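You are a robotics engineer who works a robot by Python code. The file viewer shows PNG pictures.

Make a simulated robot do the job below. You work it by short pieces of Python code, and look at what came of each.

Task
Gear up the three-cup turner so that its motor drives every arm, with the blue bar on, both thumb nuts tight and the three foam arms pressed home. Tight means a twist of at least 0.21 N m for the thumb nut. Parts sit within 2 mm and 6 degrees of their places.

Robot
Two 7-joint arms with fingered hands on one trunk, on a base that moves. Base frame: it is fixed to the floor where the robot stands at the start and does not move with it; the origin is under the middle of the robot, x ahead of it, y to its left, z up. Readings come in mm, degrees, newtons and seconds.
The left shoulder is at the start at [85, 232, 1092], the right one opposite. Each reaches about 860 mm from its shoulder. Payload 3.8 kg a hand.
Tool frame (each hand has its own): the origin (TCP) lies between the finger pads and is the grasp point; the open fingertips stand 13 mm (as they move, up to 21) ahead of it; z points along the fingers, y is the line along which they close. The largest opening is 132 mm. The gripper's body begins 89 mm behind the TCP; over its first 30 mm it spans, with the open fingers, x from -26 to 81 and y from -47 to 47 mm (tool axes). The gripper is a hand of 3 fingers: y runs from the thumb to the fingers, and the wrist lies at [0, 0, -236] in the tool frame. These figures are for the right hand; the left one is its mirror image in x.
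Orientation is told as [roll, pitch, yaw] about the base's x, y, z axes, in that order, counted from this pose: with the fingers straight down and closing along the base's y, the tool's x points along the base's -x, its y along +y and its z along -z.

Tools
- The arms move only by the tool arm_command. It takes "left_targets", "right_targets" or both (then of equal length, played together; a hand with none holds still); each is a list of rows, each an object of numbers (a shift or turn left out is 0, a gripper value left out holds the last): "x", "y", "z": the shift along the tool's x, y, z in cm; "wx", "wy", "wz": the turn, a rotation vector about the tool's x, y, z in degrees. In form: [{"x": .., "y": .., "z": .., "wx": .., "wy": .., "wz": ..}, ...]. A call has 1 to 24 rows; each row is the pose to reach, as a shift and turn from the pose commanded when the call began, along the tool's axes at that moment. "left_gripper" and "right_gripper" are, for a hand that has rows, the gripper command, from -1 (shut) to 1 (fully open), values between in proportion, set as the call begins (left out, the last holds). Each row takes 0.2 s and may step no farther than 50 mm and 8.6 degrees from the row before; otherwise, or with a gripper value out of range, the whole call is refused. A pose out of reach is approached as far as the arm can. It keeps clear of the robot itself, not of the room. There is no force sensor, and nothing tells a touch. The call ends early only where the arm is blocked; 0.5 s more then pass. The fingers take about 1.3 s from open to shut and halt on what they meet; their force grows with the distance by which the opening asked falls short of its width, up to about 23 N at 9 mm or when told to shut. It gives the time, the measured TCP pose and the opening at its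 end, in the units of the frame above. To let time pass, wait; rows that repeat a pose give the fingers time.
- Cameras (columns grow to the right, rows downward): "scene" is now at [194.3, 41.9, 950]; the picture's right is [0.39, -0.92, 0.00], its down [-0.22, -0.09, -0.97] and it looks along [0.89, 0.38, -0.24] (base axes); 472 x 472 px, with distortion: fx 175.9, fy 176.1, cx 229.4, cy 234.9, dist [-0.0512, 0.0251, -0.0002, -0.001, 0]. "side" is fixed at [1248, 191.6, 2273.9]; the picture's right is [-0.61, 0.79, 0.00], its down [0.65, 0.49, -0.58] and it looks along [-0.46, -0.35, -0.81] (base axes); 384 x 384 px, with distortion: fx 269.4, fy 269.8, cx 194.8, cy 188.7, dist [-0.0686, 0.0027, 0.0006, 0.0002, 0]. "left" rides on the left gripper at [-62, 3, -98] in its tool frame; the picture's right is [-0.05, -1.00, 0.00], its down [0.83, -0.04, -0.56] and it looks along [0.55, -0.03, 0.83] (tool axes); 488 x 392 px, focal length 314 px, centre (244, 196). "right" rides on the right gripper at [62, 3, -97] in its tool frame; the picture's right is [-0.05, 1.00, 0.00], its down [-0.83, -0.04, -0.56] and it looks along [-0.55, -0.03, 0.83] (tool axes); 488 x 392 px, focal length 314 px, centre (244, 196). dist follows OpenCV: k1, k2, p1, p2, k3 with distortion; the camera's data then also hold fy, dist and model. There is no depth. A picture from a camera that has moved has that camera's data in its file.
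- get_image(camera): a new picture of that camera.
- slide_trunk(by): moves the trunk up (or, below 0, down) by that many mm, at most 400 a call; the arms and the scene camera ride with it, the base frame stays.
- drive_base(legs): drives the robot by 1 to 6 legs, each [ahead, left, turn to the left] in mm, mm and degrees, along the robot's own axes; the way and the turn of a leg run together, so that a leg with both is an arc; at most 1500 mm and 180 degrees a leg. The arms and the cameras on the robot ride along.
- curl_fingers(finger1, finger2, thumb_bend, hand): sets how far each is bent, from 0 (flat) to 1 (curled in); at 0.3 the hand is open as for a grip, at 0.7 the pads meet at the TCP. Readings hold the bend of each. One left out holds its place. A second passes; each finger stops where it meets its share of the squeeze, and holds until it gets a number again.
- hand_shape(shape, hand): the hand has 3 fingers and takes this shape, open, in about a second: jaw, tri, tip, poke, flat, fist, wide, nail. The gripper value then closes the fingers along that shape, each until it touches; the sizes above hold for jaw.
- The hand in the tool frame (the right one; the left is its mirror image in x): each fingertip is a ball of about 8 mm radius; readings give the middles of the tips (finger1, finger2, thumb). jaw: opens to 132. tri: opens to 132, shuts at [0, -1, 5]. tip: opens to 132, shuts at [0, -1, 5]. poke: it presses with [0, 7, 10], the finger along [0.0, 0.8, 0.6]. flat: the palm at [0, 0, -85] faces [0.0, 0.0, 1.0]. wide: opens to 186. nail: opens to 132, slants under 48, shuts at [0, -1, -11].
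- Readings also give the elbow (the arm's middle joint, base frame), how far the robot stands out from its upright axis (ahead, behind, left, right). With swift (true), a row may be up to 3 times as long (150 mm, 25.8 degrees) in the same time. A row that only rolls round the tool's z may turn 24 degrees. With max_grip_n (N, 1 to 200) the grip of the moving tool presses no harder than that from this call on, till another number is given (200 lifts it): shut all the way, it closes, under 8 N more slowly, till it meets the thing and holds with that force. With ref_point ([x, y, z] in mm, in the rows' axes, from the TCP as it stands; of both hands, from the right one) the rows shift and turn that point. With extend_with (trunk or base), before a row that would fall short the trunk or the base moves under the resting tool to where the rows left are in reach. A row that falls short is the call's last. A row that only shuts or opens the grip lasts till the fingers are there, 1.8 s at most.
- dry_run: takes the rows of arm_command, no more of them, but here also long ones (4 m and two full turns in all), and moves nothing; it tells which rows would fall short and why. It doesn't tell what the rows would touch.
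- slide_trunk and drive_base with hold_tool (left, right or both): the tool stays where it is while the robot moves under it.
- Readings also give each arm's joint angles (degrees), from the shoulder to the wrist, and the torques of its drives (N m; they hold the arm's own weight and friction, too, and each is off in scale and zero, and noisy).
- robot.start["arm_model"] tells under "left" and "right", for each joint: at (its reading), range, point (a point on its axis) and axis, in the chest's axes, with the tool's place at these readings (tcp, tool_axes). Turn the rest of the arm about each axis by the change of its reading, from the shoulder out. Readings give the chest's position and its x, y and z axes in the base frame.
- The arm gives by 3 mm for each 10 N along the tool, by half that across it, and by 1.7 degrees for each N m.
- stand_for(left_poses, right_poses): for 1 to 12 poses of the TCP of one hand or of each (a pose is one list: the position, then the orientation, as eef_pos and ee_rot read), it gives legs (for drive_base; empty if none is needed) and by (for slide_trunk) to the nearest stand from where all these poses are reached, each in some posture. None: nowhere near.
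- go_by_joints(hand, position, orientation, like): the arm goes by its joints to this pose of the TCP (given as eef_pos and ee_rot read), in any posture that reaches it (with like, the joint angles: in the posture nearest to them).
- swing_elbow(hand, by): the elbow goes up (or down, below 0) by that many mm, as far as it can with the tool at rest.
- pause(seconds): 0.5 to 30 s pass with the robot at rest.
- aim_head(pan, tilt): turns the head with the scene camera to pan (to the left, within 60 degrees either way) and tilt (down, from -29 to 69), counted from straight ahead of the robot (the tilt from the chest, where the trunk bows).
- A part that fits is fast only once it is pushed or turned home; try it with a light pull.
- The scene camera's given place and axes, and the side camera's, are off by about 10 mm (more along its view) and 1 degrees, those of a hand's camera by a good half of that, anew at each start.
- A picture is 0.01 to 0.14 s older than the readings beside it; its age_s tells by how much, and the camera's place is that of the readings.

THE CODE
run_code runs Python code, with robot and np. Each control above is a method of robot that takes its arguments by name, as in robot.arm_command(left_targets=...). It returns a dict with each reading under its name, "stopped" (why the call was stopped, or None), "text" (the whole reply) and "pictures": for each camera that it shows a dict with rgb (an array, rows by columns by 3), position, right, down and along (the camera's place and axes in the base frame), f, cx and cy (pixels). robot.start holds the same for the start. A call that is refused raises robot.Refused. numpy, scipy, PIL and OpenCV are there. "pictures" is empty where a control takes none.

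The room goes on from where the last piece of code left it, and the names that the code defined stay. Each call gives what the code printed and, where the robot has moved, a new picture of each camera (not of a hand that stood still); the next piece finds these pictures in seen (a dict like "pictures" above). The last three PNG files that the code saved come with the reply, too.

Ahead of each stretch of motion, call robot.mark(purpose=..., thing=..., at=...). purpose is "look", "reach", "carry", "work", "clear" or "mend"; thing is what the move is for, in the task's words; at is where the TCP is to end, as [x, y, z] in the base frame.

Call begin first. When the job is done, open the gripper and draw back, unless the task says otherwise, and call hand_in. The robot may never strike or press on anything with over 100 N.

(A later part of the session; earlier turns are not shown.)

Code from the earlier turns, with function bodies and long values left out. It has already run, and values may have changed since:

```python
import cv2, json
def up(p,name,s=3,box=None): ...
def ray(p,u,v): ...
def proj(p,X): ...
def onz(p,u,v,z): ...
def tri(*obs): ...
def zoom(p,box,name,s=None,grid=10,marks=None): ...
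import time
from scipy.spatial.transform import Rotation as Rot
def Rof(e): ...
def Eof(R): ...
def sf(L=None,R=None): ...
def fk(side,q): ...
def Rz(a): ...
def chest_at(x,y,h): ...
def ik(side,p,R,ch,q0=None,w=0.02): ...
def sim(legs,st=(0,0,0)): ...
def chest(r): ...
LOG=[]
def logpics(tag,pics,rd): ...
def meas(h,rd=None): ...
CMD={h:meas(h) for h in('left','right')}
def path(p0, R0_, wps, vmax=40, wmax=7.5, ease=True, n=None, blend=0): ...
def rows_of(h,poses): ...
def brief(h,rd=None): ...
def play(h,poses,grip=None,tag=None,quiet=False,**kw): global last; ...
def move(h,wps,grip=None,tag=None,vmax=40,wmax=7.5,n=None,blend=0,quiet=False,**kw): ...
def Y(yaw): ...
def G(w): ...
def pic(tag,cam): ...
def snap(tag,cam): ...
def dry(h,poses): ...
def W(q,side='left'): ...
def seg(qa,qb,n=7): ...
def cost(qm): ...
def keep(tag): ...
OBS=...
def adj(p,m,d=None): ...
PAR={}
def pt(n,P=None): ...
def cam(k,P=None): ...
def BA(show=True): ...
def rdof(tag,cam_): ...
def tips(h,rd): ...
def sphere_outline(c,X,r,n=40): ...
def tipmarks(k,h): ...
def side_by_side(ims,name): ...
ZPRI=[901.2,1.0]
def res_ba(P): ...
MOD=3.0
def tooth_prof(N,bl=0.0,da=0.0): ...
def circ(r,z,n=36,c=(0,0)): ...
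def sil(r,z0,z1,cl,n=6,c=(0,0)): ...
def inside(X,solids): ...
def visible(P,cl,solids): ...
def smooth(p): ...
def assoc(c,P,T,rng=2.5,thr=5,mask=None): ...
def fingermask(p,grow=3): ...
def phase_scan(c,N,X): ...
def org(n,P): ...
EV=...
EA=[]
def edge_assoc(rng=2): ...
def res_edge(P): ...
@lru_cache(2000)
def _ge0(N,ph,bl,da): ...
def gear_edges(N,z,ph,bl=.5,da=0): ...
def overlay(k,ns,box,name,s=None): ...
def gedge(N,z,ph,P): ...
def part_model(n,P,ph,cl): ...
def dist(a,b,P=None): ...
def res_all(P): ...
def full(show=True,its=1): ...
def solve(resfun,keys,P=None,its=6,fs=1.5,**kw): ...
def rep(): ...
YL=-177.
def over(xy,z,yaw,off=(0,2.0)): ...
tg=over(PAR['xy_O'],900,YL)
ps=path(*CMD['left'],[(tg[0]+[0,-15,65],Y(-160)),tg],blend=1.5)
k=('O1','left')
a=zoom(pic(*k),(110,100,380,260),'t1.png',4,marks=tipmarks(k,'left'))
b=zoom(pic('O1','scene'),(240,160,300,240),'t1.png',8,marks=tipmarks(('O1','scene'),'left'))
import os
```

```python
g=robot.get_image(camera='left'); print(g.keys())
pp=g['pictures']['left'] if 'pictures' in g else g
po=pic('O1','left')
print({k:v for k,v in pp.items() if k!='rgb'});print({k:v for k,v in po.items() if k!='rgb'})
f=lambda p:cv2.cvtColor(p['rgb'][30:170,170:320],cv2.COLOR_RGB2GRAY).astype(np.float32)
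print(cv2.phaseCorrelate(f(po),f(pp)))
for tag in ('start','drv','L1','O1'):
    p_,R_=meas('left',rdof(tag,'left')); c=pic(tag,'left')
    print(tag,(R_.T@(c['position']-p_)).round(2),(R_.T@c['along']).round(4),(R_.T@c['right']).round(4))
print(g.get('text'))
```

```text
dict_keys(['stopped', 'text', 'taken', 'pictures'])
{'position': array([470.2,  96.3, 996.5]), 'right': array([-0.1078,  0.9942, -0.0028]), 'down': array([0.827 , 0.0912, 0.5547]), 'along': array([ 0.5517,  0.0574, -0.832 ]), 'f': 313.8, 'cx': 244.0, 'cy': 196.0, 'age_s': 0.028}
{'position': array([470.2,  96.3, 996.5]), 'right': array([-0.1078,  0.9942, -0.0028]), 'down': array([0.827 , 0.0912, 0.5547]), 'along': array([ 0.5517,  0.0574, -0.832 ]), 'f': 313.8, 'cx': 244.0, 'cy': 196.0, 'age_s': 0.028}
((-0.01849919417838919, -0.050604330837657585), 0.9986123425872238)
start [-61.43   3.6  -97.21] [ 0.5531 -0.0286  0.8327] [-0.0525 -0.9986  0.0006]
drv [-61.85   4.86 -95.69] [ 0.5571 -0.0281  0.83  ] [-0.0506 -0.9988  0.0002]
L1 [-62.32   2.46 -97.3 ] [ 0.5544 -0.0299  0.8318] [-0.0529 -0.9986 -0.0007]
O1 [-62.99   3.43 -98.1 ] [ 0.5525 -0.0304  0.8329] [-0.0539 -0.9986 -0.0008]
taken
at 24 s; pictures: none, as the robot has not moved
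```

```python
k=('O1','left')
OBS[k]=dict(N1=(390.6,97.3),O=(245.1,133.8),W3=(237.8,298.5))
EV.pop(k)
# back to the earlier solution, then a free pose for this view
ob=OBS.pop(k); d=PAR.pop('d_O1_left'); full(False,1)
PAR['d_O1_left']=np.zeros(6)
def rr(P): return np.r_[((proj(cam(k,P),[pt(n,P) for n in ob])-np.array(list(ob.values())))/.3).ravel(),P['d_O1_left']/np.array([5,5,5,.3,.3,.3])]
o,s_=solve(rr,['d_O1_left']); print(PAR['d_O1_left'].round(2),o.fun.round(1))
OBS[k]=ob; EV[k]=['O','W3','G']
def res_reg(P): return np.r_[res_edge(P),P['d_O1_left']/np.array([5,5,5,1,1,1])]
for it in range(2):
    edge_assoc(2); o,s_=solve(res_reg,['d_O1_left'],its=3); print(PAR['d_O1_left'].round(2),s_)
full(its=2); rep()
```

```text
692.4908283342179 5646
{'m_left': array([0.59, 0.76, 1.03, 0.07, 0.1 , 0.13]), 'g_c': array([0.12])}
[ 4.39 -0.5  -1.93  0.01 -0.07  0.06] [-0.   0.2 -0.2 -0.2  0.3  0.   0.9 -0.1 -0.4  0.  -0.2  0.2]
[ 3.94 -0.23 -1.24 -0.12 -0.06 -0.05] {'d_O1_left': array([0.09517811, 0.18414526, 0.12421002, 0.06609653, 0.04020681, 0.02128428])}
[ 3.89 -0.22 -1.28 -0.12 -0.08 -0.05] {'d_O1_left': array([0.09532421, 0.18601252, 0.12274634, 0.06636096, 0.0398075 , 0.02124794])}
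783.8982003629948 6309
m_left [-1.56  0.99  8.65 -0.01 -0.07  0.43]; m_right [ 1.61 -1.14 -7.82  0.08 -0.6  -0.01]; m_scene [ 0.31 -9.43 10.21 -1.09 -0.31 -1.38]; xy_A1 [391.7  -47.55]; z_pin [901.23]; xy_A2 [495.69 -41.42]; xy_A3 [609.67 -34.74]; xy_C [498.97 -89.46]; z_C [891.53]; xy_G [451.82 186.71]; z_idl [847.84]; xy_I1 [442.82 -29.72]; xy_I2 [551.57 -19.16]; xy_M [544.03 -86.37]; z_M [880.24]; xy_N1 [513.73 168.1 ]; z_N [840.78]; xy_N2 [589.02 171.76]; xy_O [532.23 101.23]; z_O [856.81]; xy_P1 [339.43 -50.63]; z_stud [922.19]; z_post [904.67]; xy_P2 [661.43 -31.69]; xy_W1 [351.9  180.65]; z_W [871.19]; xy_W2 [437.26  95.51]; xy_W3 [627.18 106.92]; xy_Y [347.32  90.04]; xy_h1 [371.38 260.15]; z_bar [845.61]; xy_h2 [475.36 266.32]; xy_h3 [589.33 273.3 ]; xy_s1 [319.11 257.11]; xy_s2 [641.09 276.38]; g_t [8.]; g_bl [ 0.74 -0.4 ]; s_W [10.41 22.    7.69 45.27]; s_I [ 8.78 22.03  4.  ]; s_O [ 9.   17.98  8.91 30.85  4.19]; ph_W1 [ 3.47 -0.  ]; ph_W2 [3.42 0.  ]; ph_W3 [ 3.41 -0.  ]; ph_Y [ 3.42 -0.  ]; ph_G [ 3.5 -0. ]; ph_O [3.46 3.51]; ph_M [ 3.42 -0.  ]; z_tray [826.02]; z_Mb [869.47]; g_dr [0.04 0.14]; g_c [0.15]
{'m_left': array([0.38, 0.67, 0.91, 0.05, 0.08, 0.1 ]), 'g_c': array([0.1])}
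[('P1', 'A1', 52.37), ('A1', 'A2', 104.17), ('A2', 'A3', 114.17), ('A3', 'P2', 51.85)]
3.3670249838945443
d_start_right [-0.19 -0.09 -0.1  -0.01 -0.01 -0.06]; d_start_scene [-2.46 -0.48 -0.06 -0.   -0.04 -0.01]; d_start_left [-0.03 -0.23  0.37 -0.05 -0.02  0.  ]; d_drv_right [-0.13  0.12  0.15 -0.01 -0.    0.05]; d_drv_scene [-0.3   0.82 -0.25 -0.01  0.01 -0.03]; d_drv_left [ 0.32  0.24  0.2   0.02 -0.04  0.05]; d_L1_left [ 0.67 -0.48 -0.23  0.01 -0.02 -0.01]; d_L1_scene [-0.13  0.25  0.32 -0.04 -0.    0.05]; d_O1_left [ 1.47 -0.03 -0.4  -0.07 -0.03 -0.05]
at 24 s; pictures: none, as the robot has not moved
```

```python
PAR['t_start']=np.zeros(3)
def cam(k,P=None):
    P=P or PAR; c=adj(pic(*k),P['m_'+k[1]],P.get('d_%s_%s'%k))
    if k[0]=='start':
        t=P['t_start']; R=Rz(t[2]); c0=np.array([500,0,0.])
        c.update(position=R@(c['position']-c0)+c0+np.r_[t[:2],0],right=R@c['right'],down=R@c['down'],along=R@c['along'])
    return c
_PIC={}
def pic(tag,cam_):
    k=(tag,cam_)
    if k not in _PIC: _PIC[k]=[l for l in LOG if l['tag']==tag and l['cam']==cam_][-1]['p']
    return _PIC[k]
_ra=res_all
def res_all(P): return np.r_[_ra(P),P['t_start']/np.array([8,8,1])]
full(its=2); rep()
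```

```text
775.4074633854447 6309
m_left [-1.75  0.82  8.89 -0.02  0.02  0.22]; m_right [ 2.97 -0.22 -6.56  0.07 -0.47 -0.21]; m_scene [ 0.2  -9.48 10.94 -1.08 -0.54 -1.44]; xy_A1 [391.11 -47.71]; z_pin [901.2]; xy_A2 [494.89 -41.2 ]; xy_A3 [608.64 -34.1 ]; xy_C [498.37 -89.13]; z_C [891.53]; xy_G [450.22 186.25]; z_idl [847.96]; xy_I1 [442.07 -29.71]; xy_I2 [550.58 -18.74]; xy_M [543.33 -85.88]; z_M [880.26]; xy_N1 [512.07 167.93]; z_N [840.92]; xy_N2 [587.19 171.88]; xy_O [530.8 101.3]; z_O [856.92]; xy_P1 [338.96 -50.98]; z_stud [922.11]; z_post [904.65]; xy_P2 [660.26 -30.86]; xy_W1 [350.51 179.81]; z_W [871.26]; xy_W2 [436.04  95.2 ]; xy_W3 [625.53 107.36]; xy_Y [346.31  89.4 ]; xy_h1 [369.62 259.22]; z_bar [845.73]; xy_h2 [473.39 265.77]; xy_h3 [587.13 273.2 ]; xy_s1 [317.47 255.99]; xy_s2 [638.74 276.48]; g_t [8.]; g_bl [ 0.74 -0.41]; s_W [10.39 22.    7.67 45.21]; s_I [ 8.76 22.02  3.99]; s_O [ 9.   17.95  8.88 30.82  4.19]; ph_W1 [ 3.7 -0. ]; ph_W2 [3.65 0.  ]; ph_W3 [ 3.65 -0.  ]; ph_Y [ 3.65 -0.  ]; ph_G [ 3.73 -0.  ]; ph_O [3.69 3.74]; ph_M [ 3.69 -0.  ]; z_tray [826.17]; z_Mb [869.53]; g_dr [-0.01  0.14]; g_c [0.06]; t_start [-2.71 -1.74 -0.03]
{'m_left': array([0.38, 0.65, 0.89, 0.05, 0.08, 0.11]), 'g_c': array([0.1])}
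[('P1', 'A1', 52.25), ('A1', 'A2', 103.98), ('A2', 'A3', 113.98), ('A3', 'P2', 51.71)]
3.5837124601289037
d_start_right [ 0.39  0.12 -0.17 -0.01 -0.05 -0.05]; d_start_scene [-0.95 -0.35 -0.07 -0.   -0.04 -0.  ]; d_start_left [ 0.25  0.2   0.34 -0.02 -0.05  0.03]; d_drv_right [ 0.1  -0.44  0.23 -0.05 -0.    0.05]; d_drv_scene [-0.12  0.71 -0.27 -0.01  0.01 -0.04]; d_drv_left [ 0.11 -0.25  0.23 -0.03 -0.02  0.01]; d_L1_left [-0.02 -0.13 -0.35 -0.    0.01  0.  ]; d_L1_scene [-0.23  0.19  0.37 -0.03 -0.01  0.04]; d_O1_left [ 0.17  0.06 -0.29 -0.05 -0.02 -0.04]
at 24 s; pictures: none, as the robot has not moved
```

```python
def rel(h,d,dyaw=0):
    p,R=CMD[h]; return (p+np.array(d,float),Rz(dyaw)@R)
robot.mark(purpose='reach',thing='orange double gear',at=[530.7,103.3,857.5])
r=move('left',[rel('left',[-2.5,.5,-20]),rel('left',[-2.5,.5,-41.2])],vmax=14)
pA=snap('O2','left')
r=play('left',[CMD['left']],grip=-1,max_grip_n=14)
```

```text
t=25.5 left pos [530.5 103.3 857.3] rot [0.1, 0.1, -176.8] meas-cmd [-0.1  0.3 -1.5] w 37.9 tips [[-12.6, 26.8, 4.8], [11.9, 26.5, 4.9], [1.0, -27.4, 4.2]]
   q [112.4, 37.7, -72.1, 91.8, 90.7, -91.7, -101.6] tq [15.89, 4.66, 5.82, -0.32, -0.1, 0.16, 0.09] el [249.8, 0.1, 1087.6] stopped None {"left joints allow a turn about the tool's z of": [70.0, -270.0]}
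t=27.2 left pos [530.3 103.4 857.4] rot [0.1, 0.1, -176.8] meas-cmd [-0.3  0.4 -1.4] w 8.3 tips [[-12.0, 8.8, 5.0], [12.3, 10.6, 5.4], [0.3, -14.7, 4.3]]
   q [112.4, 37.8, -72.1, 91.8, 90.7, -91.7, -101.6] tq [15.76, 3.68, 5.49, -0.55, -0.2, 0.09, 0.09] el [249.8, 0.1, 1087.6] stopped None {"left joints allow a turn about the tool's z of": [70.0, -270.0]}
at 27 s; pictures: scene, left, side
```

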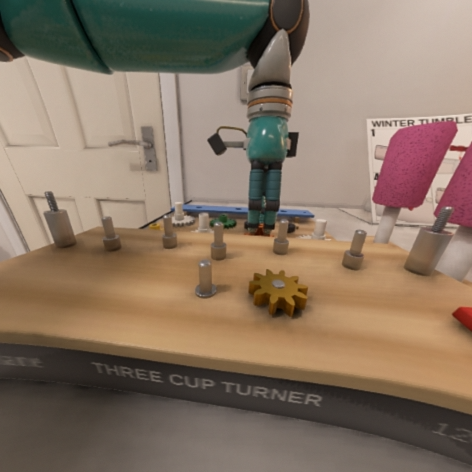

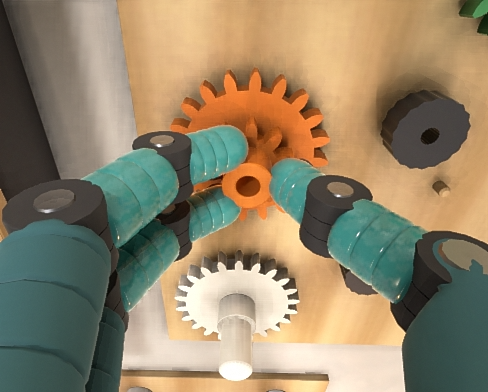

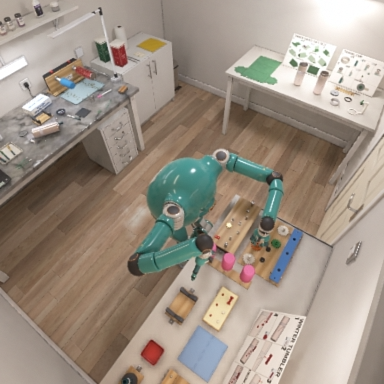

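```python
keep('O3')
def fingermask(p,grow=3):
    hsv=cv2.cvtColor(p['rgb'],cv2.COLOR_RGB2HSV).astype(int); m=(hsv[...,0]>72)&(hsv[...,0]<100)&(hsv[...,1]>40)
    m=cv2.morphologyEx(m.astype(np.uint8),cv2.MORPH_OPEN,np.ones((5,5),np.uint8))
    dk=((hsv[...,2]<85)&(hsv[...,1]<90)).astype(np.uint8); dk=cv2.morphologyEx(dk,cv2.MORPH_OPEN,np.ones((7,7),np.uint8))
    return cv2.dilate(m|dk,np.ones((2*grow+1,2*grow+1),np.uint8))>0
def poseR(v): return Rot.from_rotvec(np.radians([v[3],v[4],0])).as_matrix()@Rz(v[5])
def fitpart(c,n,v0,prior=(10,10,10,5,5,10),rngs=(5,3,2,1.5),model=None,mask=None,thr=5):
    # v=[x,y,z(underside),tiltx,tilty,phase] in the base frame
    v0=np.array(v0,float); Q={'v':v0.copy()}; m=fingermask(c) if mask is None else mask
    for rng in rngs:
        v=Q['v']; R=poseR(v); cl=R.T@(c['position']-v[:3])
        Pp,T,So=model(cl) if model else part_model(n,PAR,[0,0],cl)
        q,nn,ok,g=assoc(c,Pp@R.T+v[:3],T@R.T,rng,thr,m); ok&=visible(Pp,cl,So)
        f=lambda P:np.r_[((proj(c,Pp[ok]@poseR(P['v']).T+P['v'][:3])-q[ok])*nn[ok]).sum(1)/.4,(P['v']-v0)/np.array(prior)]
        o,s=solve(f,['v'],Q,its=4,fs=1.)
    v=Q['v']; uv=proj(c,Pp[ok]@poseR(v).T+v[:3])
    print(n,'pose',v.round(2),'sd',s['v'].round(2),'n',ok.sum(),'med',np.median(abs(o.fun[:-6])*.4).round(2))
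    return v,uv
def addview(k,ev,ob=None,sig=(5,5,5,1,1,1)):
    key='d_%s_%s'%k; PAR[key]=np.zeros(6); save=dict(EV); EV.clear(); EV[k]=ev
    for rng in(5,3,2):
        edge_assoc(rng); o,s_=solve(lambda P:np.r_[res_edge(P),P[key]/np.array(sig)],[key],its=3)
    EV.update(save); OBS[k]=ob or {}; print(k,'d',PAR[key].round(2),'med',np.median(abs(o.fun)).round(2),len(o.fun))
_rb1=res_ba
def res_ba(P):
    R=[]
    for k,o in OBS.items():
        s=.5 if k[1]=='scene' else .35
        if o: R.append(((proj(cam(k,P),[pt(n,P) for n in o])-np.array(list(o.values())))/s).ravel())
        R.append(P['d_%s_%s'%k]/np.array([.5,.5,.5,.1,.1,.1]))
    for c in('left','right'): R.append(P['m_'+c]/np.array([4,4,7,.6,.6,.6]))
    R.append(P['m_scene']/np.array([8,8,14,1,1,1])); R.append((P['z_pin']-ZPRI[0])/ZPRI[1])
    return np.concatenate(R)
addview(('O2','left'),['O','W3'])
addview(('O3','left'),['W3'],sig=(.5,.5,.5,.1,.1,.1))
c=cam(('O3','left'))
v,uv=fitpart(c,'O',np.r_[org('O',PAR),0,0,3.7])
zoom(c,(160,60,340,230),'a.png',7,grid=0,marks=uv)
```

```text
('O2', 'left') d [ 0.03 -0.41  0.55 -0.07 -0.08  0.14] med 0.36 590
('O3', 'left') d [ 0.34 -0.07  0.46 -0.11 -0.05  0.05] med 0.35 275
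O pose [530.14 100.5  828.04  -4.12  -0.41   5.14] sd [0.08 0.04 0.14 0.11 0.12 0.06] n 133 med 0.36
at 27 s; pictures: a.png
```

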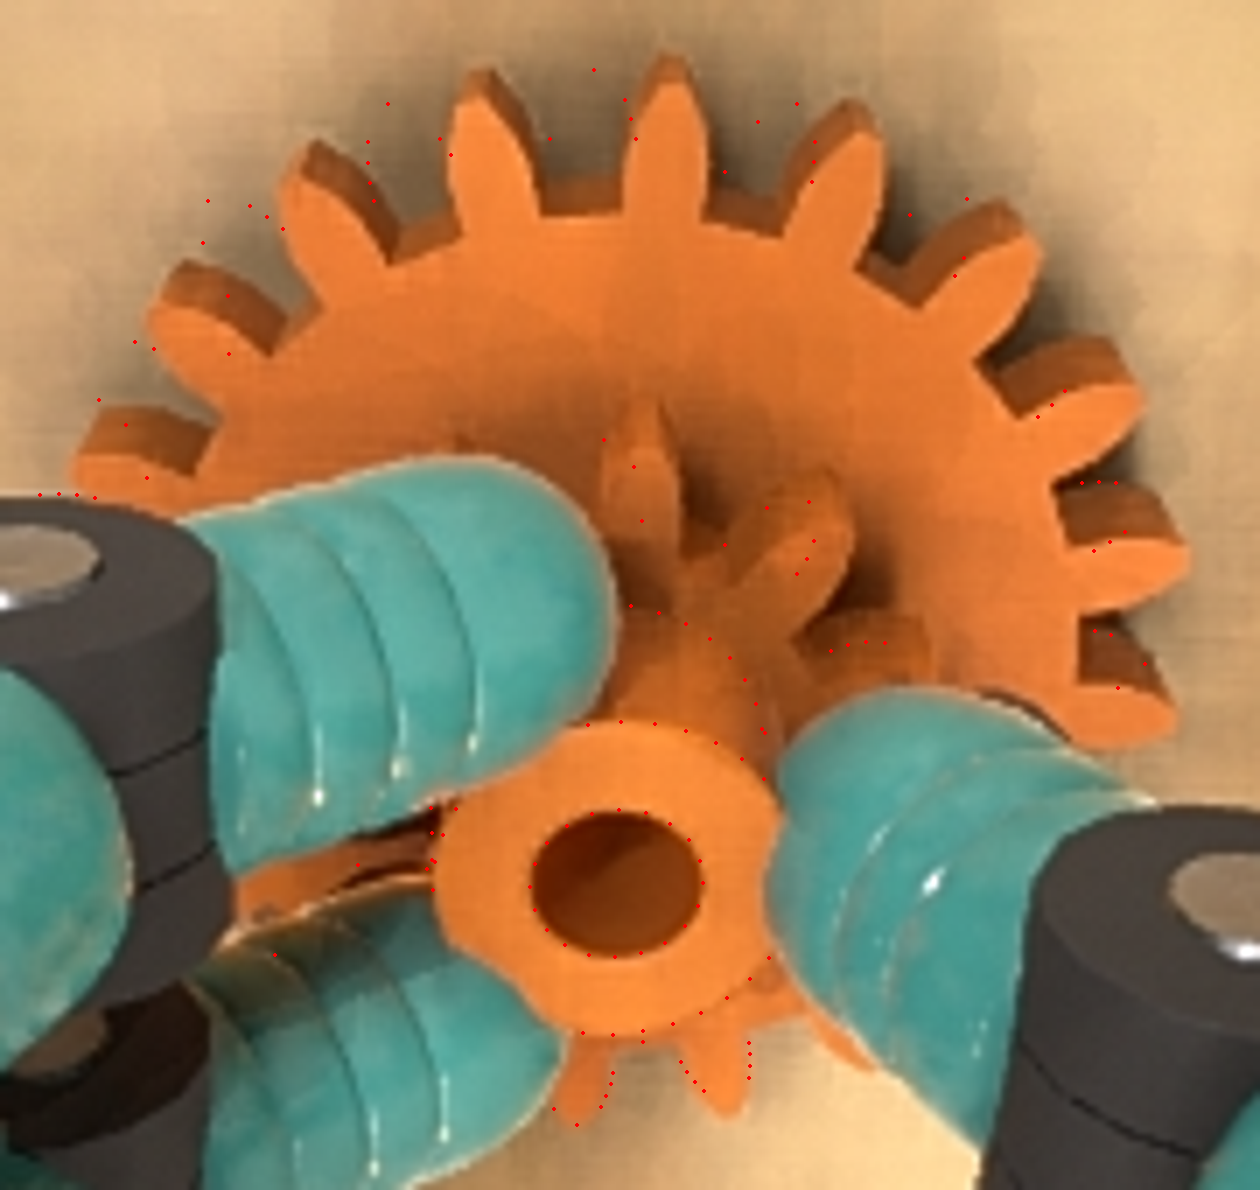

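```python
side_by_side([zoom(pic('O2','left'),(160,55,340,230),'a.png',4),zoom(pic('O3','left'),(160,55,340,230),'a.png',4)],'a.png')
def pnp(c,X,uv,v0,prior=(20,20,20,20,20,20)):
    Q={'v':np.array(v0,float)}; X=np.array(X,float); uv=np.array(uv,float)
    o,s=solve(lambda P:np.r_[((proj(c,X@poseR(P['v']).T+P['v'][:3])-uv)/.5).ravel(),(P['v']-v0)/np.array(prior)],['v'],Q,its=12)
    print('pnp',Q['v'].round(2),np.abs(o.fun[:-6]*.5).max().round(1)); return Q['v']
def tip(N,k,z=8,ph=0): r=MOD*N/2+2.6; a=np.radians(ph+360/N*k); return [r*np.cos(a),r*np.sin(a),z]
def zp(box,s,pts): return [(box[0]+x/s-.5,box[1]+y/s-.5) for x,y in pts]
uv=zp((160,60),7,[(668,85),(482,97),(302,168),(160,305),(862,140),(1030,245),(1138,390),(1186,555),(1175,720),(617,885)])
X=[tip(20,10+j) for j in(0,1,2,3,-1,-2,-3,-4,-5)]+[[0,0,30.8]]
v=pnp(c,X,uv,np.r_[org('O',PAR),0,0,3.7])
v,uv=fitpart(c,'O',v,rngs=(3,2,1.5))
zoom(c,(160,60,340,230),'b.png',6,grid=0,marks=uv)
```

```text
pnp [531.19 103.46 825.05   1.3   -0.22   1.38] 1.6
O pose [531.09 103.23 826.34   0.81  -0.38   1.52] sd [0.06 0.03 0.1  0.1  0.1  0.05] n 187 med 0.22
at 27 s; pictures: a.png, b.png
```

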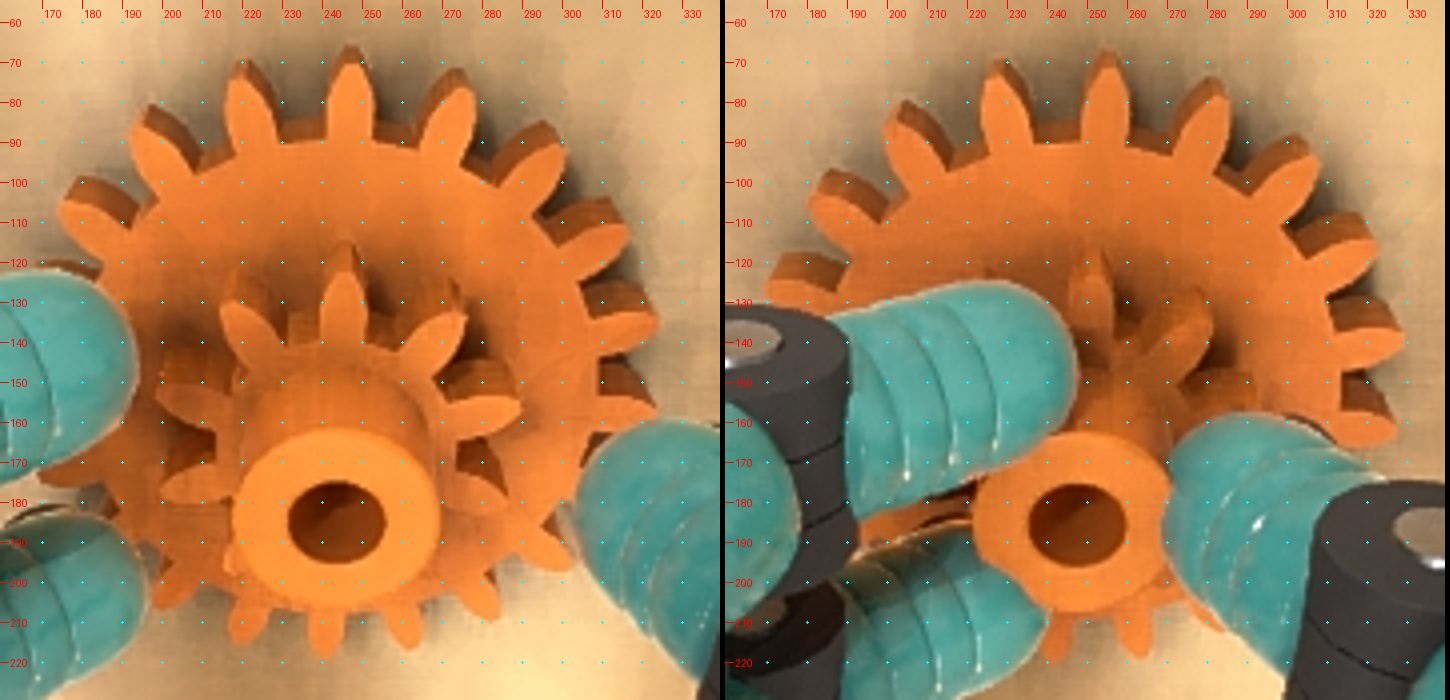

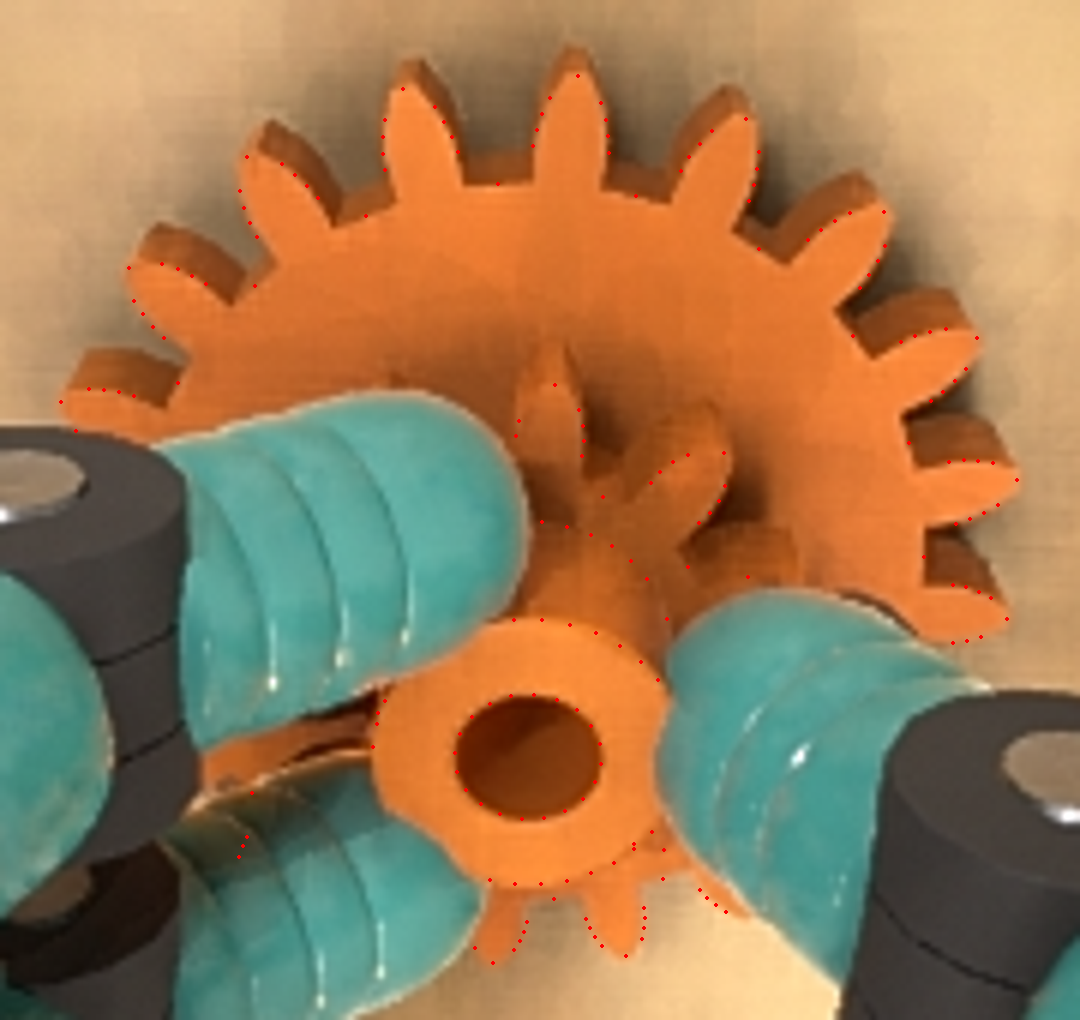

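```python
def mesh_phase(N1,ph1,xy1,N2,xy2,near):
    d=np.array(xy2)-np.array(xy1); al=np.degrees(np.arctan2(d[1],d[0]))
    ph=al+180-(180+N1*(ph1-al))/N2; per=360/N2
    return near+((ph-near+per/2)%per-per/2)
def hand_for(h,v,vt,cmd=None):
    # commanded hand pose that takes the held part from pose v to vt
    p,R=cmd or CMD[h]; D=poseR(vt)@poseR(v).T
    return (np.array(vt[:3])+D@(p-v[:3]),D@R)
phO=mesh_phase(10,PAR['ph_M'][0],PAR['xy_M'],20,PAR['xy_C'],v[5]+5); print(phO)
vt=np.r_[PAR['xy_C'],903,0,0,phO]
tg=hand_for('left',v,vt); print(tg[0],Eof(tg[1]))
robot.mark(purpose='carry',thing='orange double gear',at=[float(tg[0][0]),float(tg[0][1]),float(tg[0][2]-33.5)])
p0=CMD['left'][0]
ps=path(*CMD['left'],[(np.r_[p0[:2],965],CMD['left'][1]),(np.r_[tg[0][:2],965],tg[1]),tg],vmax=32,blend=1.0)
print(np.array([p[0] for p in ps]).round(0).tolist())
r=play('left',ps)
```

```text
13.360980258829821
[498.09306909 -88.94540353 935.45757174] [   0.78707205   -0.42570961 -165.1649912 ]
[[531.0, 103.0, 874.0], [531.0, 103.0, 904.0], [531.0, 103.0, 934.0], [529.0, 95.0, 956.0], [526.0, 74.0, 965.0], [521.0, 45.0, 965.0], [516.0, 15.0, 965.0], [511.0, -14.0, 965.0], [506.0, -44.0, 965.0], [501.0, -71.0, 962.0], [498.0, -89.0, 950.0], [498.0, -89.0, 935.0]]
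t=30.1 left pos [497.9 -88.7 936.1] rot [0.7, -0.2, -165.1] meas-cmd [-0.2  0.2  0.6] w 7.6 tips [[-12.0, 8.8, 5.0], [12.3, 10.6, 5.4], [0.4, -14.1, 3.6]]
   q [120.4, 48.2, -64.5, 131.8, 107.2, -93.1, -56.5] tq [12.43, 3.77, 4.93, -2.17, 0.04, 0.09, 0.03] el [209.5, -18.4, 1149.5] stopped None {"left joints allow a turn about the tool's z of": [120.0, -250.0]}
at 30 s; pictures: scene, left, side
```

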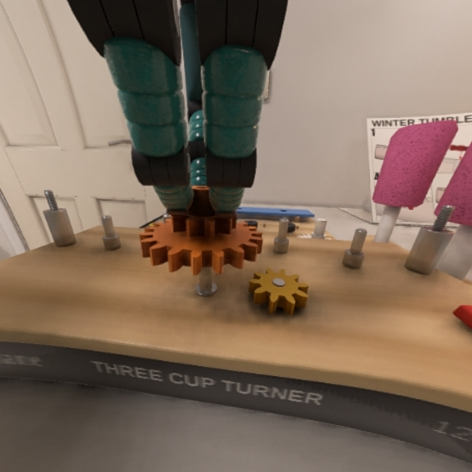

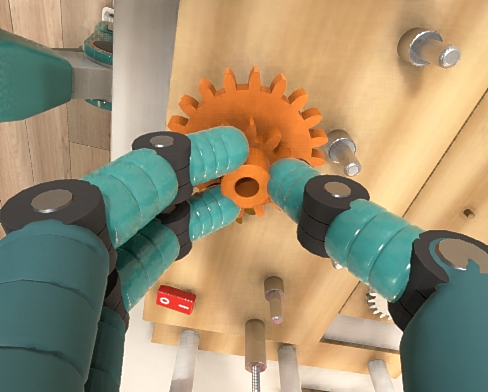

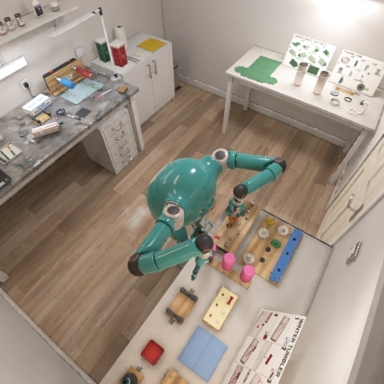

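```python
keep('O4')
PINS=['A1','I1','A2','I2','A3','C','P1','P2']
PAR['s_pin']=np.array([4.,7.,11.5]); PAR['z_board']=np.array([868.]); PAR['s_post']=np.array([9.,2.8]); PAR['s_C']=np.array([1.3])
_pm1=part_model
def part_model(n,P,ph,cl):
    if n not in PINS: return _pm1(n,P,ph,cl)
    zb=P['z_board'][0]; rp,rc_,zc=P['s_pin']
    def far(r,z,n_=20):
        a,b=circ(r,z,n_); k=(a[:,:2]@cl[:2])<-.25*r*np.hypot(*cl[:2]); return a[k],b[k]
    if n[0]=='P':
        r1,r2=P['s_post']; z1=P['z_post'][0]-zb; z2=P['z_stud'][0]-zb
        E=[circ(r1,0,20),sil(r1,2,z1-1,cl,8),far(r1-.2,z1-.2),sil(r2,z1+1,z2-1,cl,5),far(r2-.3,z2-.3,10)]; So=[('c',r1,-1,z1-.5),('c',r2-.2,z1-1,z2-.5)]
    elif n=='C':
        z2=P['z_C'][0]-zb; zc=P['s_C'][0]
        E=[circ(rc_,0,20),far(rc_-.2,zc-.2),sil(rp,zc+1,z2-1,cl,8),far(rp-.3,z2-.4,14)]; So=[('c',rc_,-1,zc-.5),('c',rp-.1,zc-1,z2-.9)]
    else:
        z2=P['z_pin'][0]-zb
        E=[circ(rc_,0,20),sil(rc_,0,zc,cl,4),far(rc_-.2,zc-.2),sil(rp,zc+1,z2-1,cl,6),far(rp-.3,z2-.4,14)]; So=[('c',rc_,-1,zc-.5),('c',rp-.1,zc-1,z2-.9)]
    return np.concatenate([e[0] for e in E]),np.concatenate([e[1] for e in E]),So
def org(n,P): return np.r_[P['xy_'+n],P['z_board' if n in PINS else 'z_Mb' if n=='M' else 'z_tray']]
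def PH(n,P): return P.get('ph_'+n,[0,0])
EXM={}
def edge_assoc(rng=2):
    EA.clear()
    for k,ns in EV.items():
        c=cam(k); m=fingermask(c) if k[1]!='scene' else np.zeros(c['rgb'].shape[:2],bool)
        if k in EXM: m=m|EXM[k]
        for n in ns:
            o=org(n,PAR); cl=c['position']-o; Pp,T,So=part_model(n,PAR,PH(n,PAR),cl)
            q,nn,ok,g=assoc(c,Pp+o,T,rng,5,m); ok&=visible(Pp,cl,So); EA.append((k,n,cl,q[ok],nn[ok],ok))
def res_edge(P):
    R=[]; cs={}
    for k,n,cl,q,nn,ok in EA:
        if k not in cs: cs[k]=cam(k,P)
        Pp=part_model(n,P,PH(n,P),cl)[0][ok]+org(n,P)
        R.append(((proj(cs[k],Pp)-q)*nn).sum(1)/(.8 if k[1]=='scene' else .6))
    return np.concatenate(R)
def overlay(k,ns,box,name,s=None,extra=None):
    c=cam(k); M=[] if extra is None else [extra]
    for n in ns:
        o=org(n,PAR); cl=c['position']-o; Pp,T,So=part_model(n,PAR,PH(n,PAR),cl); M.append(proj(c,Pp[visible(Pp,cl,So)]+o))
    return zoom(c,box,name,s,grid=0,marks=np.concatenate(M))
def colmask(p,kind,grow=2):
    hsv=cv2.cvtColor(p['rgb'],cv2.COLOR_RGB2HSV).astype(int); H,S_,V=hsv[...,0],hsv[...,1],hsv[...,2]
    m={'O':(H<16)&(S_>160),'Y':(H>17)&(H<32)&(S_>165),'G':(H>45)&(H<75)&(S_>70),'B':(H>100)&(H<120)&(S_>60),'F':(H>150)&(S_>80)}[kind]
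    m=cv2.morphologyEx(m.astype(np.uint8),cv2.MORPH_OPEN,np.ones((3,3),np.uint8))
    return cv2.dilate(m,np.ones((2*grow+1,2*grow+1),np.uint8))>0
EV[('L1','scene')]=['M']+PINS; EV[('L1','left')]=['W1','W2','W3','Y','G','O','M']+PINS[:-1]
EV[('drv','scene')]=['M','P1','A1','I1','A2','I2','C']; EV[('start','right')]=['W2','O','M','A1','I1','A2','I2','A3','C','P2']; EV[('drv','left')]=['P1','A1','I1']
edge_assoc(2.5); o,s_=solve(res_edge,['s_pin','z_board','s_post','s_C']); print([PAR[k].round(2) for k in s_])
overlay(('L1','scene'),EV[('L1','scene')],(35,180,472,325),'a.png',3)
k=('O4','left'); EXM[k]=colmask(pic(*k),'O')
addview(k,['I1','A2','A3','P2'],sig=(1.5,1.5,1.5,.2,.2,.2))
overlay(k,['I1','A2','A3','P2'],(230,10,488,392),'b.png',3)
```

```text
[array([ 3.93,  6.72, 11.77]), array([869.75]), array([7.94, 2.49]), array([0.5])]
('O4', 'left') d [ 1.38 -0.9  -0.12  0.05  0.25  0.06] med 0.67 166
at 30 s; pictures: a.png, b.png
```

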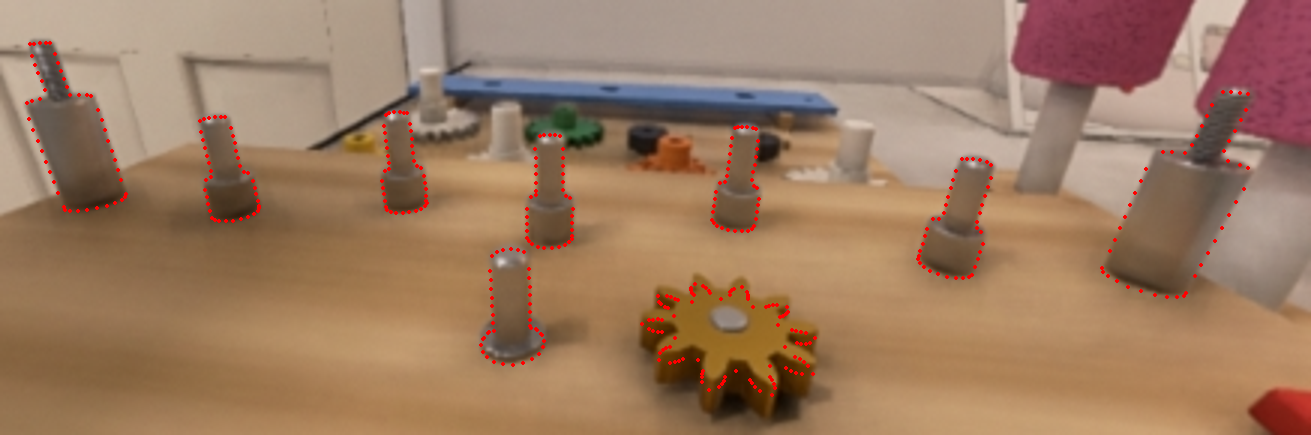

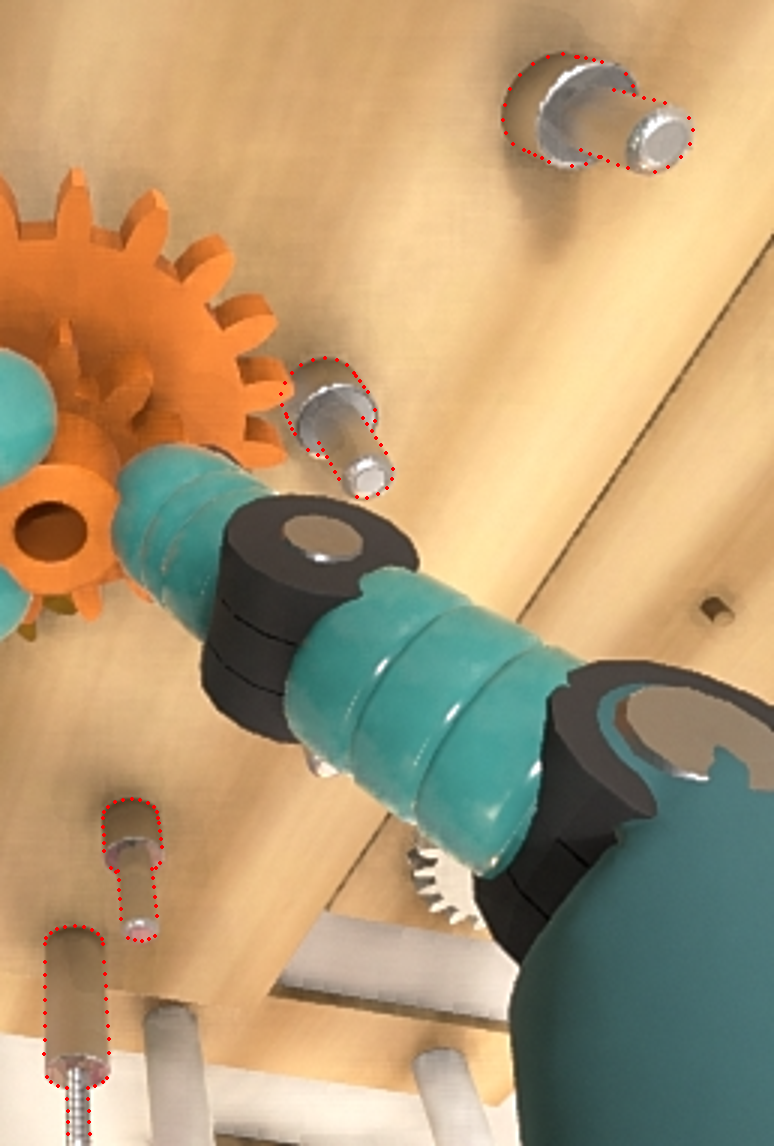

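```python
PAR['z_Mb'][0]=871.4; PAR['s_C'][0]=1.2
k=('O4','scene'); EXM[k]=colmask(pic(*k),'O',3); EXM[k][:216,125:270]=True
addview(k,['M','P1','A1','I2','A3','P2','C'],sig=(1,1,1,.2,.2,.2))
t0=time.time(); full(its=2); rep(); print(time.time()-t0)
def carried(h,v,rd0,rd1):
    p0,Ra=meas(h,rd0); p1,Rb=meas(h,rd1); D=Rb@Ra.T; R=D@poseR(v); return vfrom(p1+D@(v[:3]-p0),R,v[5])
def vfrom(p,R,near=0):
    z=R[:,2]; ax=np.cross([0,0,1],z); s=np.linalg.norm(ax); rv=ax/s*np.arcsin(s) if s>1e-9 else np.zeros(3)
    Rr=Rot.from_rotvec(rv).as_matrix().T@R; ph=np.degrees(np.arctan2(Rr[1,0],Rr[0,0]))
    return np.r_[p,np.degrees(rv[:2]),ph]
v3=v.copy(); v0=carried('left',v3,rdof('O3','left'),rdof('O4','left')); print(v0.round(2))
vL,uvL=fitpart(cam(('O4','left')),'O',v0,rngs=(4,3,2,1.5))
vS,uvS=fitpart(cam(('O4','scene')),'O',vL,rngs=(3,2,1.5))
print('C',PAR['xy_C'],PAR['z_C'])
overlay(('O4','scene'),['M','C','I2'],(130,180,320,325),'a.png',7,extra=uvS)
```

```text
('O4', 'scene') d [-0.14  0.14 -0.37  0.04  0.05  0.08] med 0.3 319
1204.0861432630968 9017
m_left [-1.83  1.13  9.07  0.01  0.    0.19]; m_right [ 3.12  0.28 -6.78  0.12 -0.52 -0.24]; m_scene [-0.31 -9.23 11.25 -1.03 -0.45 -1.43]; xy_A1 [391.14 -47.32]; z_pin [901.17]; xy_A2 [494.89 -40.79]; xy_A3 [608.69 -33.69]; xy_C [498.01 -88.67]; z_C [891.28]; xy_G [450.44 186.48]; z_idl [847.82]; xy_I1 [442.09 -29.53]; xy_I2 [550.62 -18.58]; xy_M [542.91 -85.9 ]; z_M [880.3]; xy_N1 [512.27 168.15]; z_N [840.79]; xy_N2 [587.43 172.04]; xy_O [530.98 101.49]; z_O [856.79]; xy_P1 [339.06 -50.58]; z_stud [922.34]; z_post [904.71]; xy_P2 [660.61 -30.4 ]; xy_W1 [350.76 180.12]; z_W [871.15]; xy_W2 [436.18  95.43]; xy_W3 [625.7  107.49]; xy_Y [346.5   89.73]; xy_h1 [369.86 259.5 ]; z_bar [845.63]; xy_h2 [473.61 265.94]; xy_h3 [587.39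 273.34]; xy_s1 [317.78 256.3 ]; xy_s2 [639.31 276.7 ]; g_t [8.]; g_bl [ 0.75 -0.35]; s_W [10.41 22.    7.72 45.3 ]; s_I [ 8.77 22.01  3.99]; s_O [ 9.   18.02  8.92 30.87  4.19]; ph_W1 [ 3.67 -0.  ]; ph_W2 [3.63 0.  ]; ph_W3 [ 3.61 -0.  ]; ph_Y [ 3.6 -0. ]; ph_G [ 3.71 -0.  ]; ph_O [3.65 3.64]; ph_M [ 3.56 -0.  ]; z_tray [826.]; z_Mb [871.66]; g_dr [-0.05  0.14]; g_c [-0.01]; t_start [-2.44 -1.6  -0.  ]; s_pin [ 3.94  6.82 12.26]; z_board [869.62]; s_post [7.82 2.55]; s_C [2.47]
{'m_left': array([0.32, 0.62, 0.85, 0.05, 0.07, 0.09]), 'g_c': array([0.07])}
[('P1', 'A1', 52.18), ('A1', 'A2', 103.96), ('A2', 'A3', 114.02), ('A3', 'P2', 52.02)]
3.5905672583122095
d_start_right [ 0.37  0.18  0.1  -0.03 -0.04 -0.02]; d_start_scene [-1.09 -0.48 -0.02 -0.01 -0.01  0.01]; d_start_left [ 0.3   0.23  0.23 -0.05 -0.09 -0.03]; d_drv_right [ 0.16 -0.38 -0.08 -0.04  0.01  0.01]; d_drv_scene [ 0.01  0.9  -0.14 -0.01  0.02 -0.03]; d_drv_left [ 0.03 -0.11  0.29  0.02 -0.06  0.06]; d_L1_left [-0.32 -0.31 -0.58  0.03  0.01 -0.08]; d_L1_scene [-0.2  -0.01  0.11 -0.   -0.01  0.02]; d_O1_left [ 0.03  0.38 -0.41 -0.04 -0.02 -0.09]; d_O2_left [-0.11 -0.15  0.45 -0.03 -0.07  0.09]; d_O3_left [ 0.14  0.04  0.32 -0.04 -0.06  0.03]; d_O4_left [ 0.64 -0.27 -0.43 -0.01  0.08  0.02]; d_O4_scene [-0.25  0.2   0.05 -0.01 -0.01  0.01]
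63.62922406196594
[498.63 -89.07 905.04   0.21  -0.08  13.22]
O pose [498.36 -90.27 903.15  -1.42   1.71  11.93] sd [0.06 0.04 0.1  0.1  0.1  0.05] n 179 med 0.21
O pose [498.21 -90.26 903.17  -1.35   1.88  12.03] sd [0.07 0.13 0.05 0.09 0.07 0.13] n 205 med 0.23
C [498.01022639 -88.67147814] [891.28115965]
at 30 s; pictures: a.png
```

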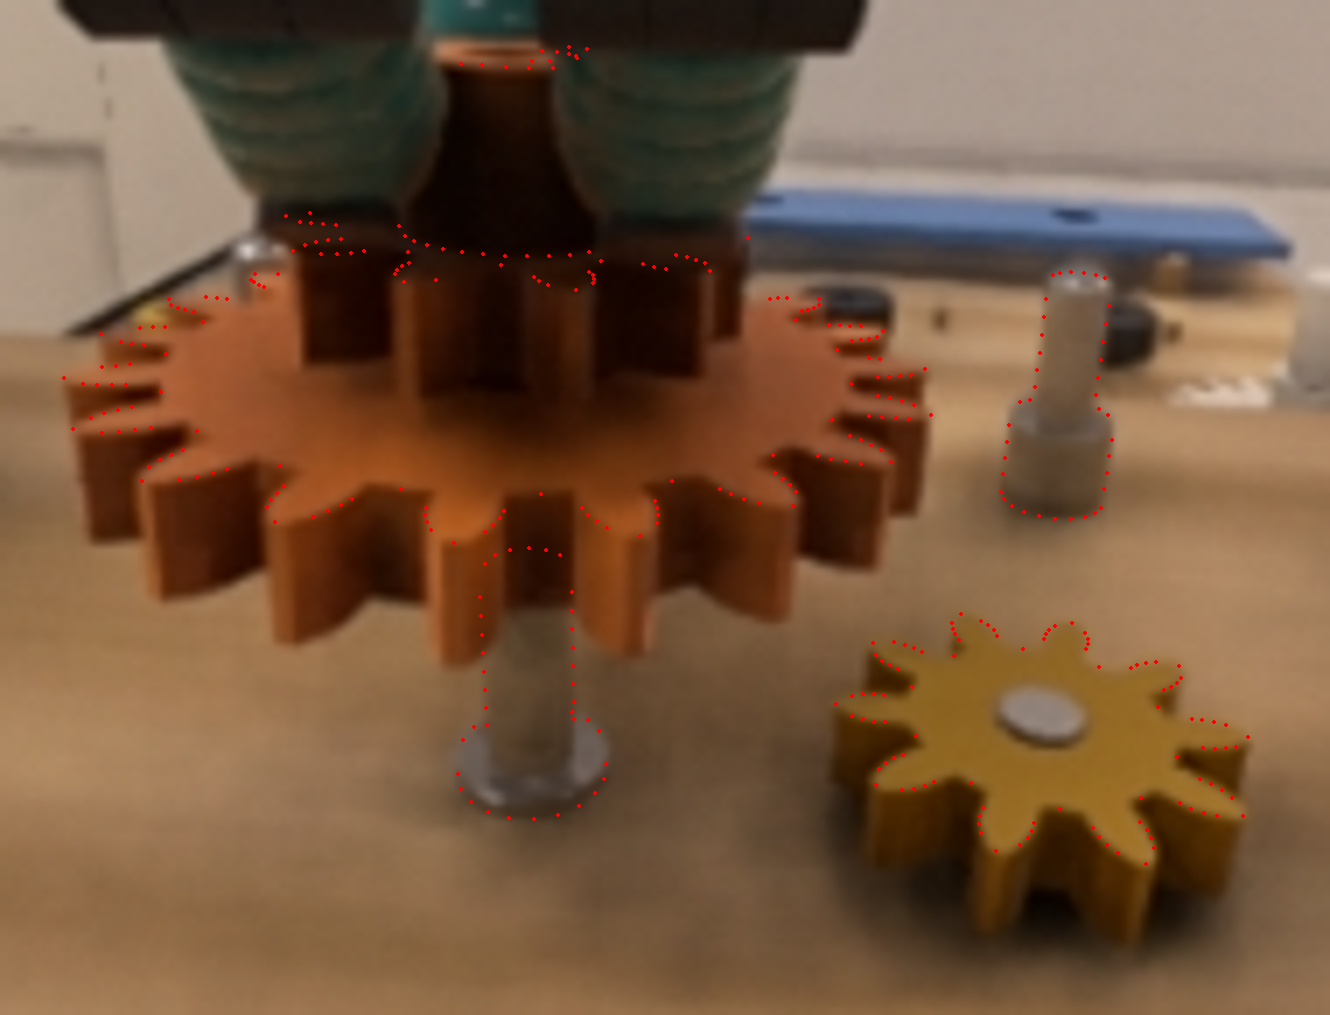

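```python
v=(vL+vS)/2
phO=mesh_phase(10,PAR['ph_M'][0],PAR['xy_M'],20,PAR['xy_C'],v[5]); print(phO)
def descend(h,v,xy,ph,zs,**kw):
    ps=[hand_for(h,v,np.r_[xy,z,0,0,ph]) for z in zs]; return play(h,ps,**kw)
r=descend('left',v,PAR['xy_C'],phO,[899,895,892.5,890,887.5,885])
```

```text
12.520818067288568
t=31.6 left pos [497.2 -88.4 917.6] rot [0.0, 1.7, -164.7] meas-cmd [ 0.4 -0.3  0.3] w 7.6 tips [[-12.0, 8.8, 5.0], [12.3, 10.6, 5.4], [0.4, -14.1, 3.6]]
   q [117.9, 49.0, -65.6, 134.3, 102.8, -91.0, -55.7] tq [12.28, 3.04, 4.24, -1.82, -0.25, 0.15, 0.09] el [200.6, -20.3, 1134.6] stopped None {"left joints allow a turn about the tool's z of": [120.0, -230.0]}
at 32 s; pictures: scene, left, side
```

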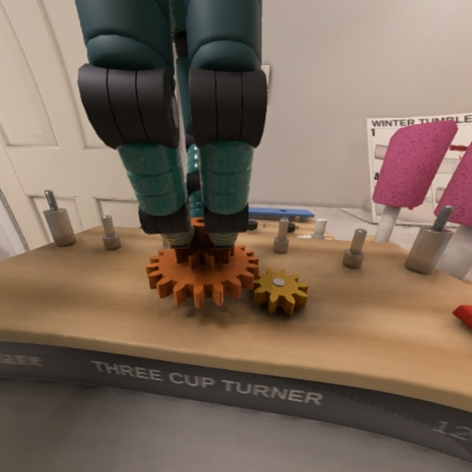

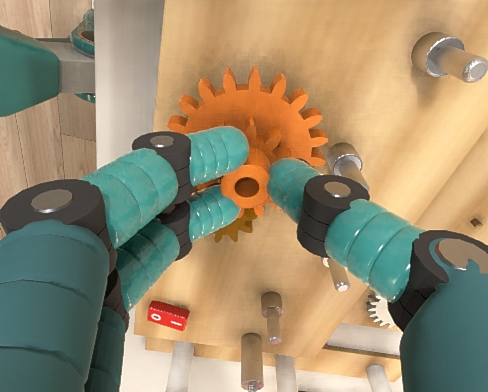

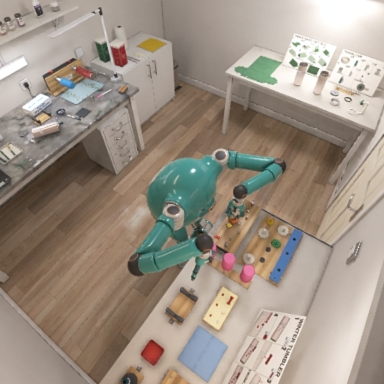

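```python
keep('O5')
k=('O5','left'); EXM[k]=colmask(pic(*k),'O'); addview(k,['I1','A2','A3','P2'],sig=(.7,.7,.7,.1,.1,.1))
k=('O5','scene'); EXM[k]=colmask(pic(*k),'O',3); EXM[k][:240,125:270]=True; addview(k,['M','P1','A1','I2','A3','P2'],sig=(1,1,1,.2,.2,.2))
v0=np.r_[PAR['xy_C'],885,0,0,phO]
vL,uvL=fitpart(cam(('O5','left')),'O',v0,rngs=(4,3,2,1.5))
vS,uvS=fitpart(cam(('O5','scene')),'O',vL,rngs=(3,2,1.5))
```

```text
('O5', 'left') d [-0.22 -0.11 -1.15  0.02 -0.   -0.07] med 0.34 143
('O5', 'scene') d [-0.1   0.09  0.19 -0.05  0.01  0.04] med 0.25 277
O pose [497.76 -88.47 884.78  -0.64  -0.1   12.06] sd [0.06 0.04 0.11 0.1  0.11 0.05] n 180 med 0.2
O pose [497.93 -88.7  884.98  -0.72   0.09  12.09] sd [0.07 0.14 0.07 0.1  0.09 0.12] n 229 med 0.22
at 32 s; pictures: none, as the robot has not moved
```

```python
p,R=CMD['left']
r=play('left',[(p+[0,0,-d],Rz(.4)@R) for d in(3.5,7,10.5,13.8)])
def check(tag,n,v0,pinsL,pinsS,kind=None,top=None):
    for c_ in('left','scene'): snap(tag,c_)
    k=(tag,'left')
    if kind: EXM[k]=colmask(pic(*k),kind)
    addview(k,pinsL,sig=(.7,.7,.7,.1,.1,.1))
    k=(tag,'scene')
    if kind: EXM[k]=colmask(pic(*k),kind,3)
    addview(k,pinsS,sig=(1,1,1,.2,.2,.2))
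    vL,uvL=fitpart(cam((tag,'left')),n,v0,rngs=(4,3,2,1.5))
    vS,uvS=fitpart(cam((tag,'scene')),n,vL,rngs=(3,2,1.5))
    return vL,vS,uvL,uvS
vL,vS,uvL,uvS=check('O6','O',np.r_[PAR['xy_C'],871.6,0,0,phO],['I1','A2','A3','P2'],['P1','A1','I2','A3','P2'],'O')
```

```text
t=32.7 left pos [497.1 -87.5 904.7] rot [0.0, 1.7, -164.4] meas-cmd [0.3 0.6 1.2] w 7.7 tips [[-12.0, 8.8, 5.0], [12.3, 10.6, 5.4], [0.4, -14.1, 3.6]]
   q [116.4, 48.6, -66.9, 134.8, 100.4, -90.4, -54.9] tq [11.8, 3.35, 4.68, -1.22, -0.14, 0.16, 0.12] el [197.9, -17.4, 1125.7] stopped None {"left joints allow a turn about the tool's z of": [120.0, -230.0]}
('O6', 'left') d [ 0.01  1.2   0.78  0.03  0.02 -0.1 ] med 0.33 120
('O6', 'scene') d [-0.03  0.07 -0.15  0.04  0.01  0.04] med 0.25 221
O pose [497.73 -88.72 871.86  -0.69  -0.05  12.38] sd [0.06 0.04 0.1  0.09 0.1  0.05] n 182 med 0.21
O pose [497.9  -88.84 871.65  -0.41   0.13  12.37] sd [0.07 0.13 0.09 0.12 0.11 0.12] n 221 med 0.23
at 33 s; pictures: scene, left, side
```

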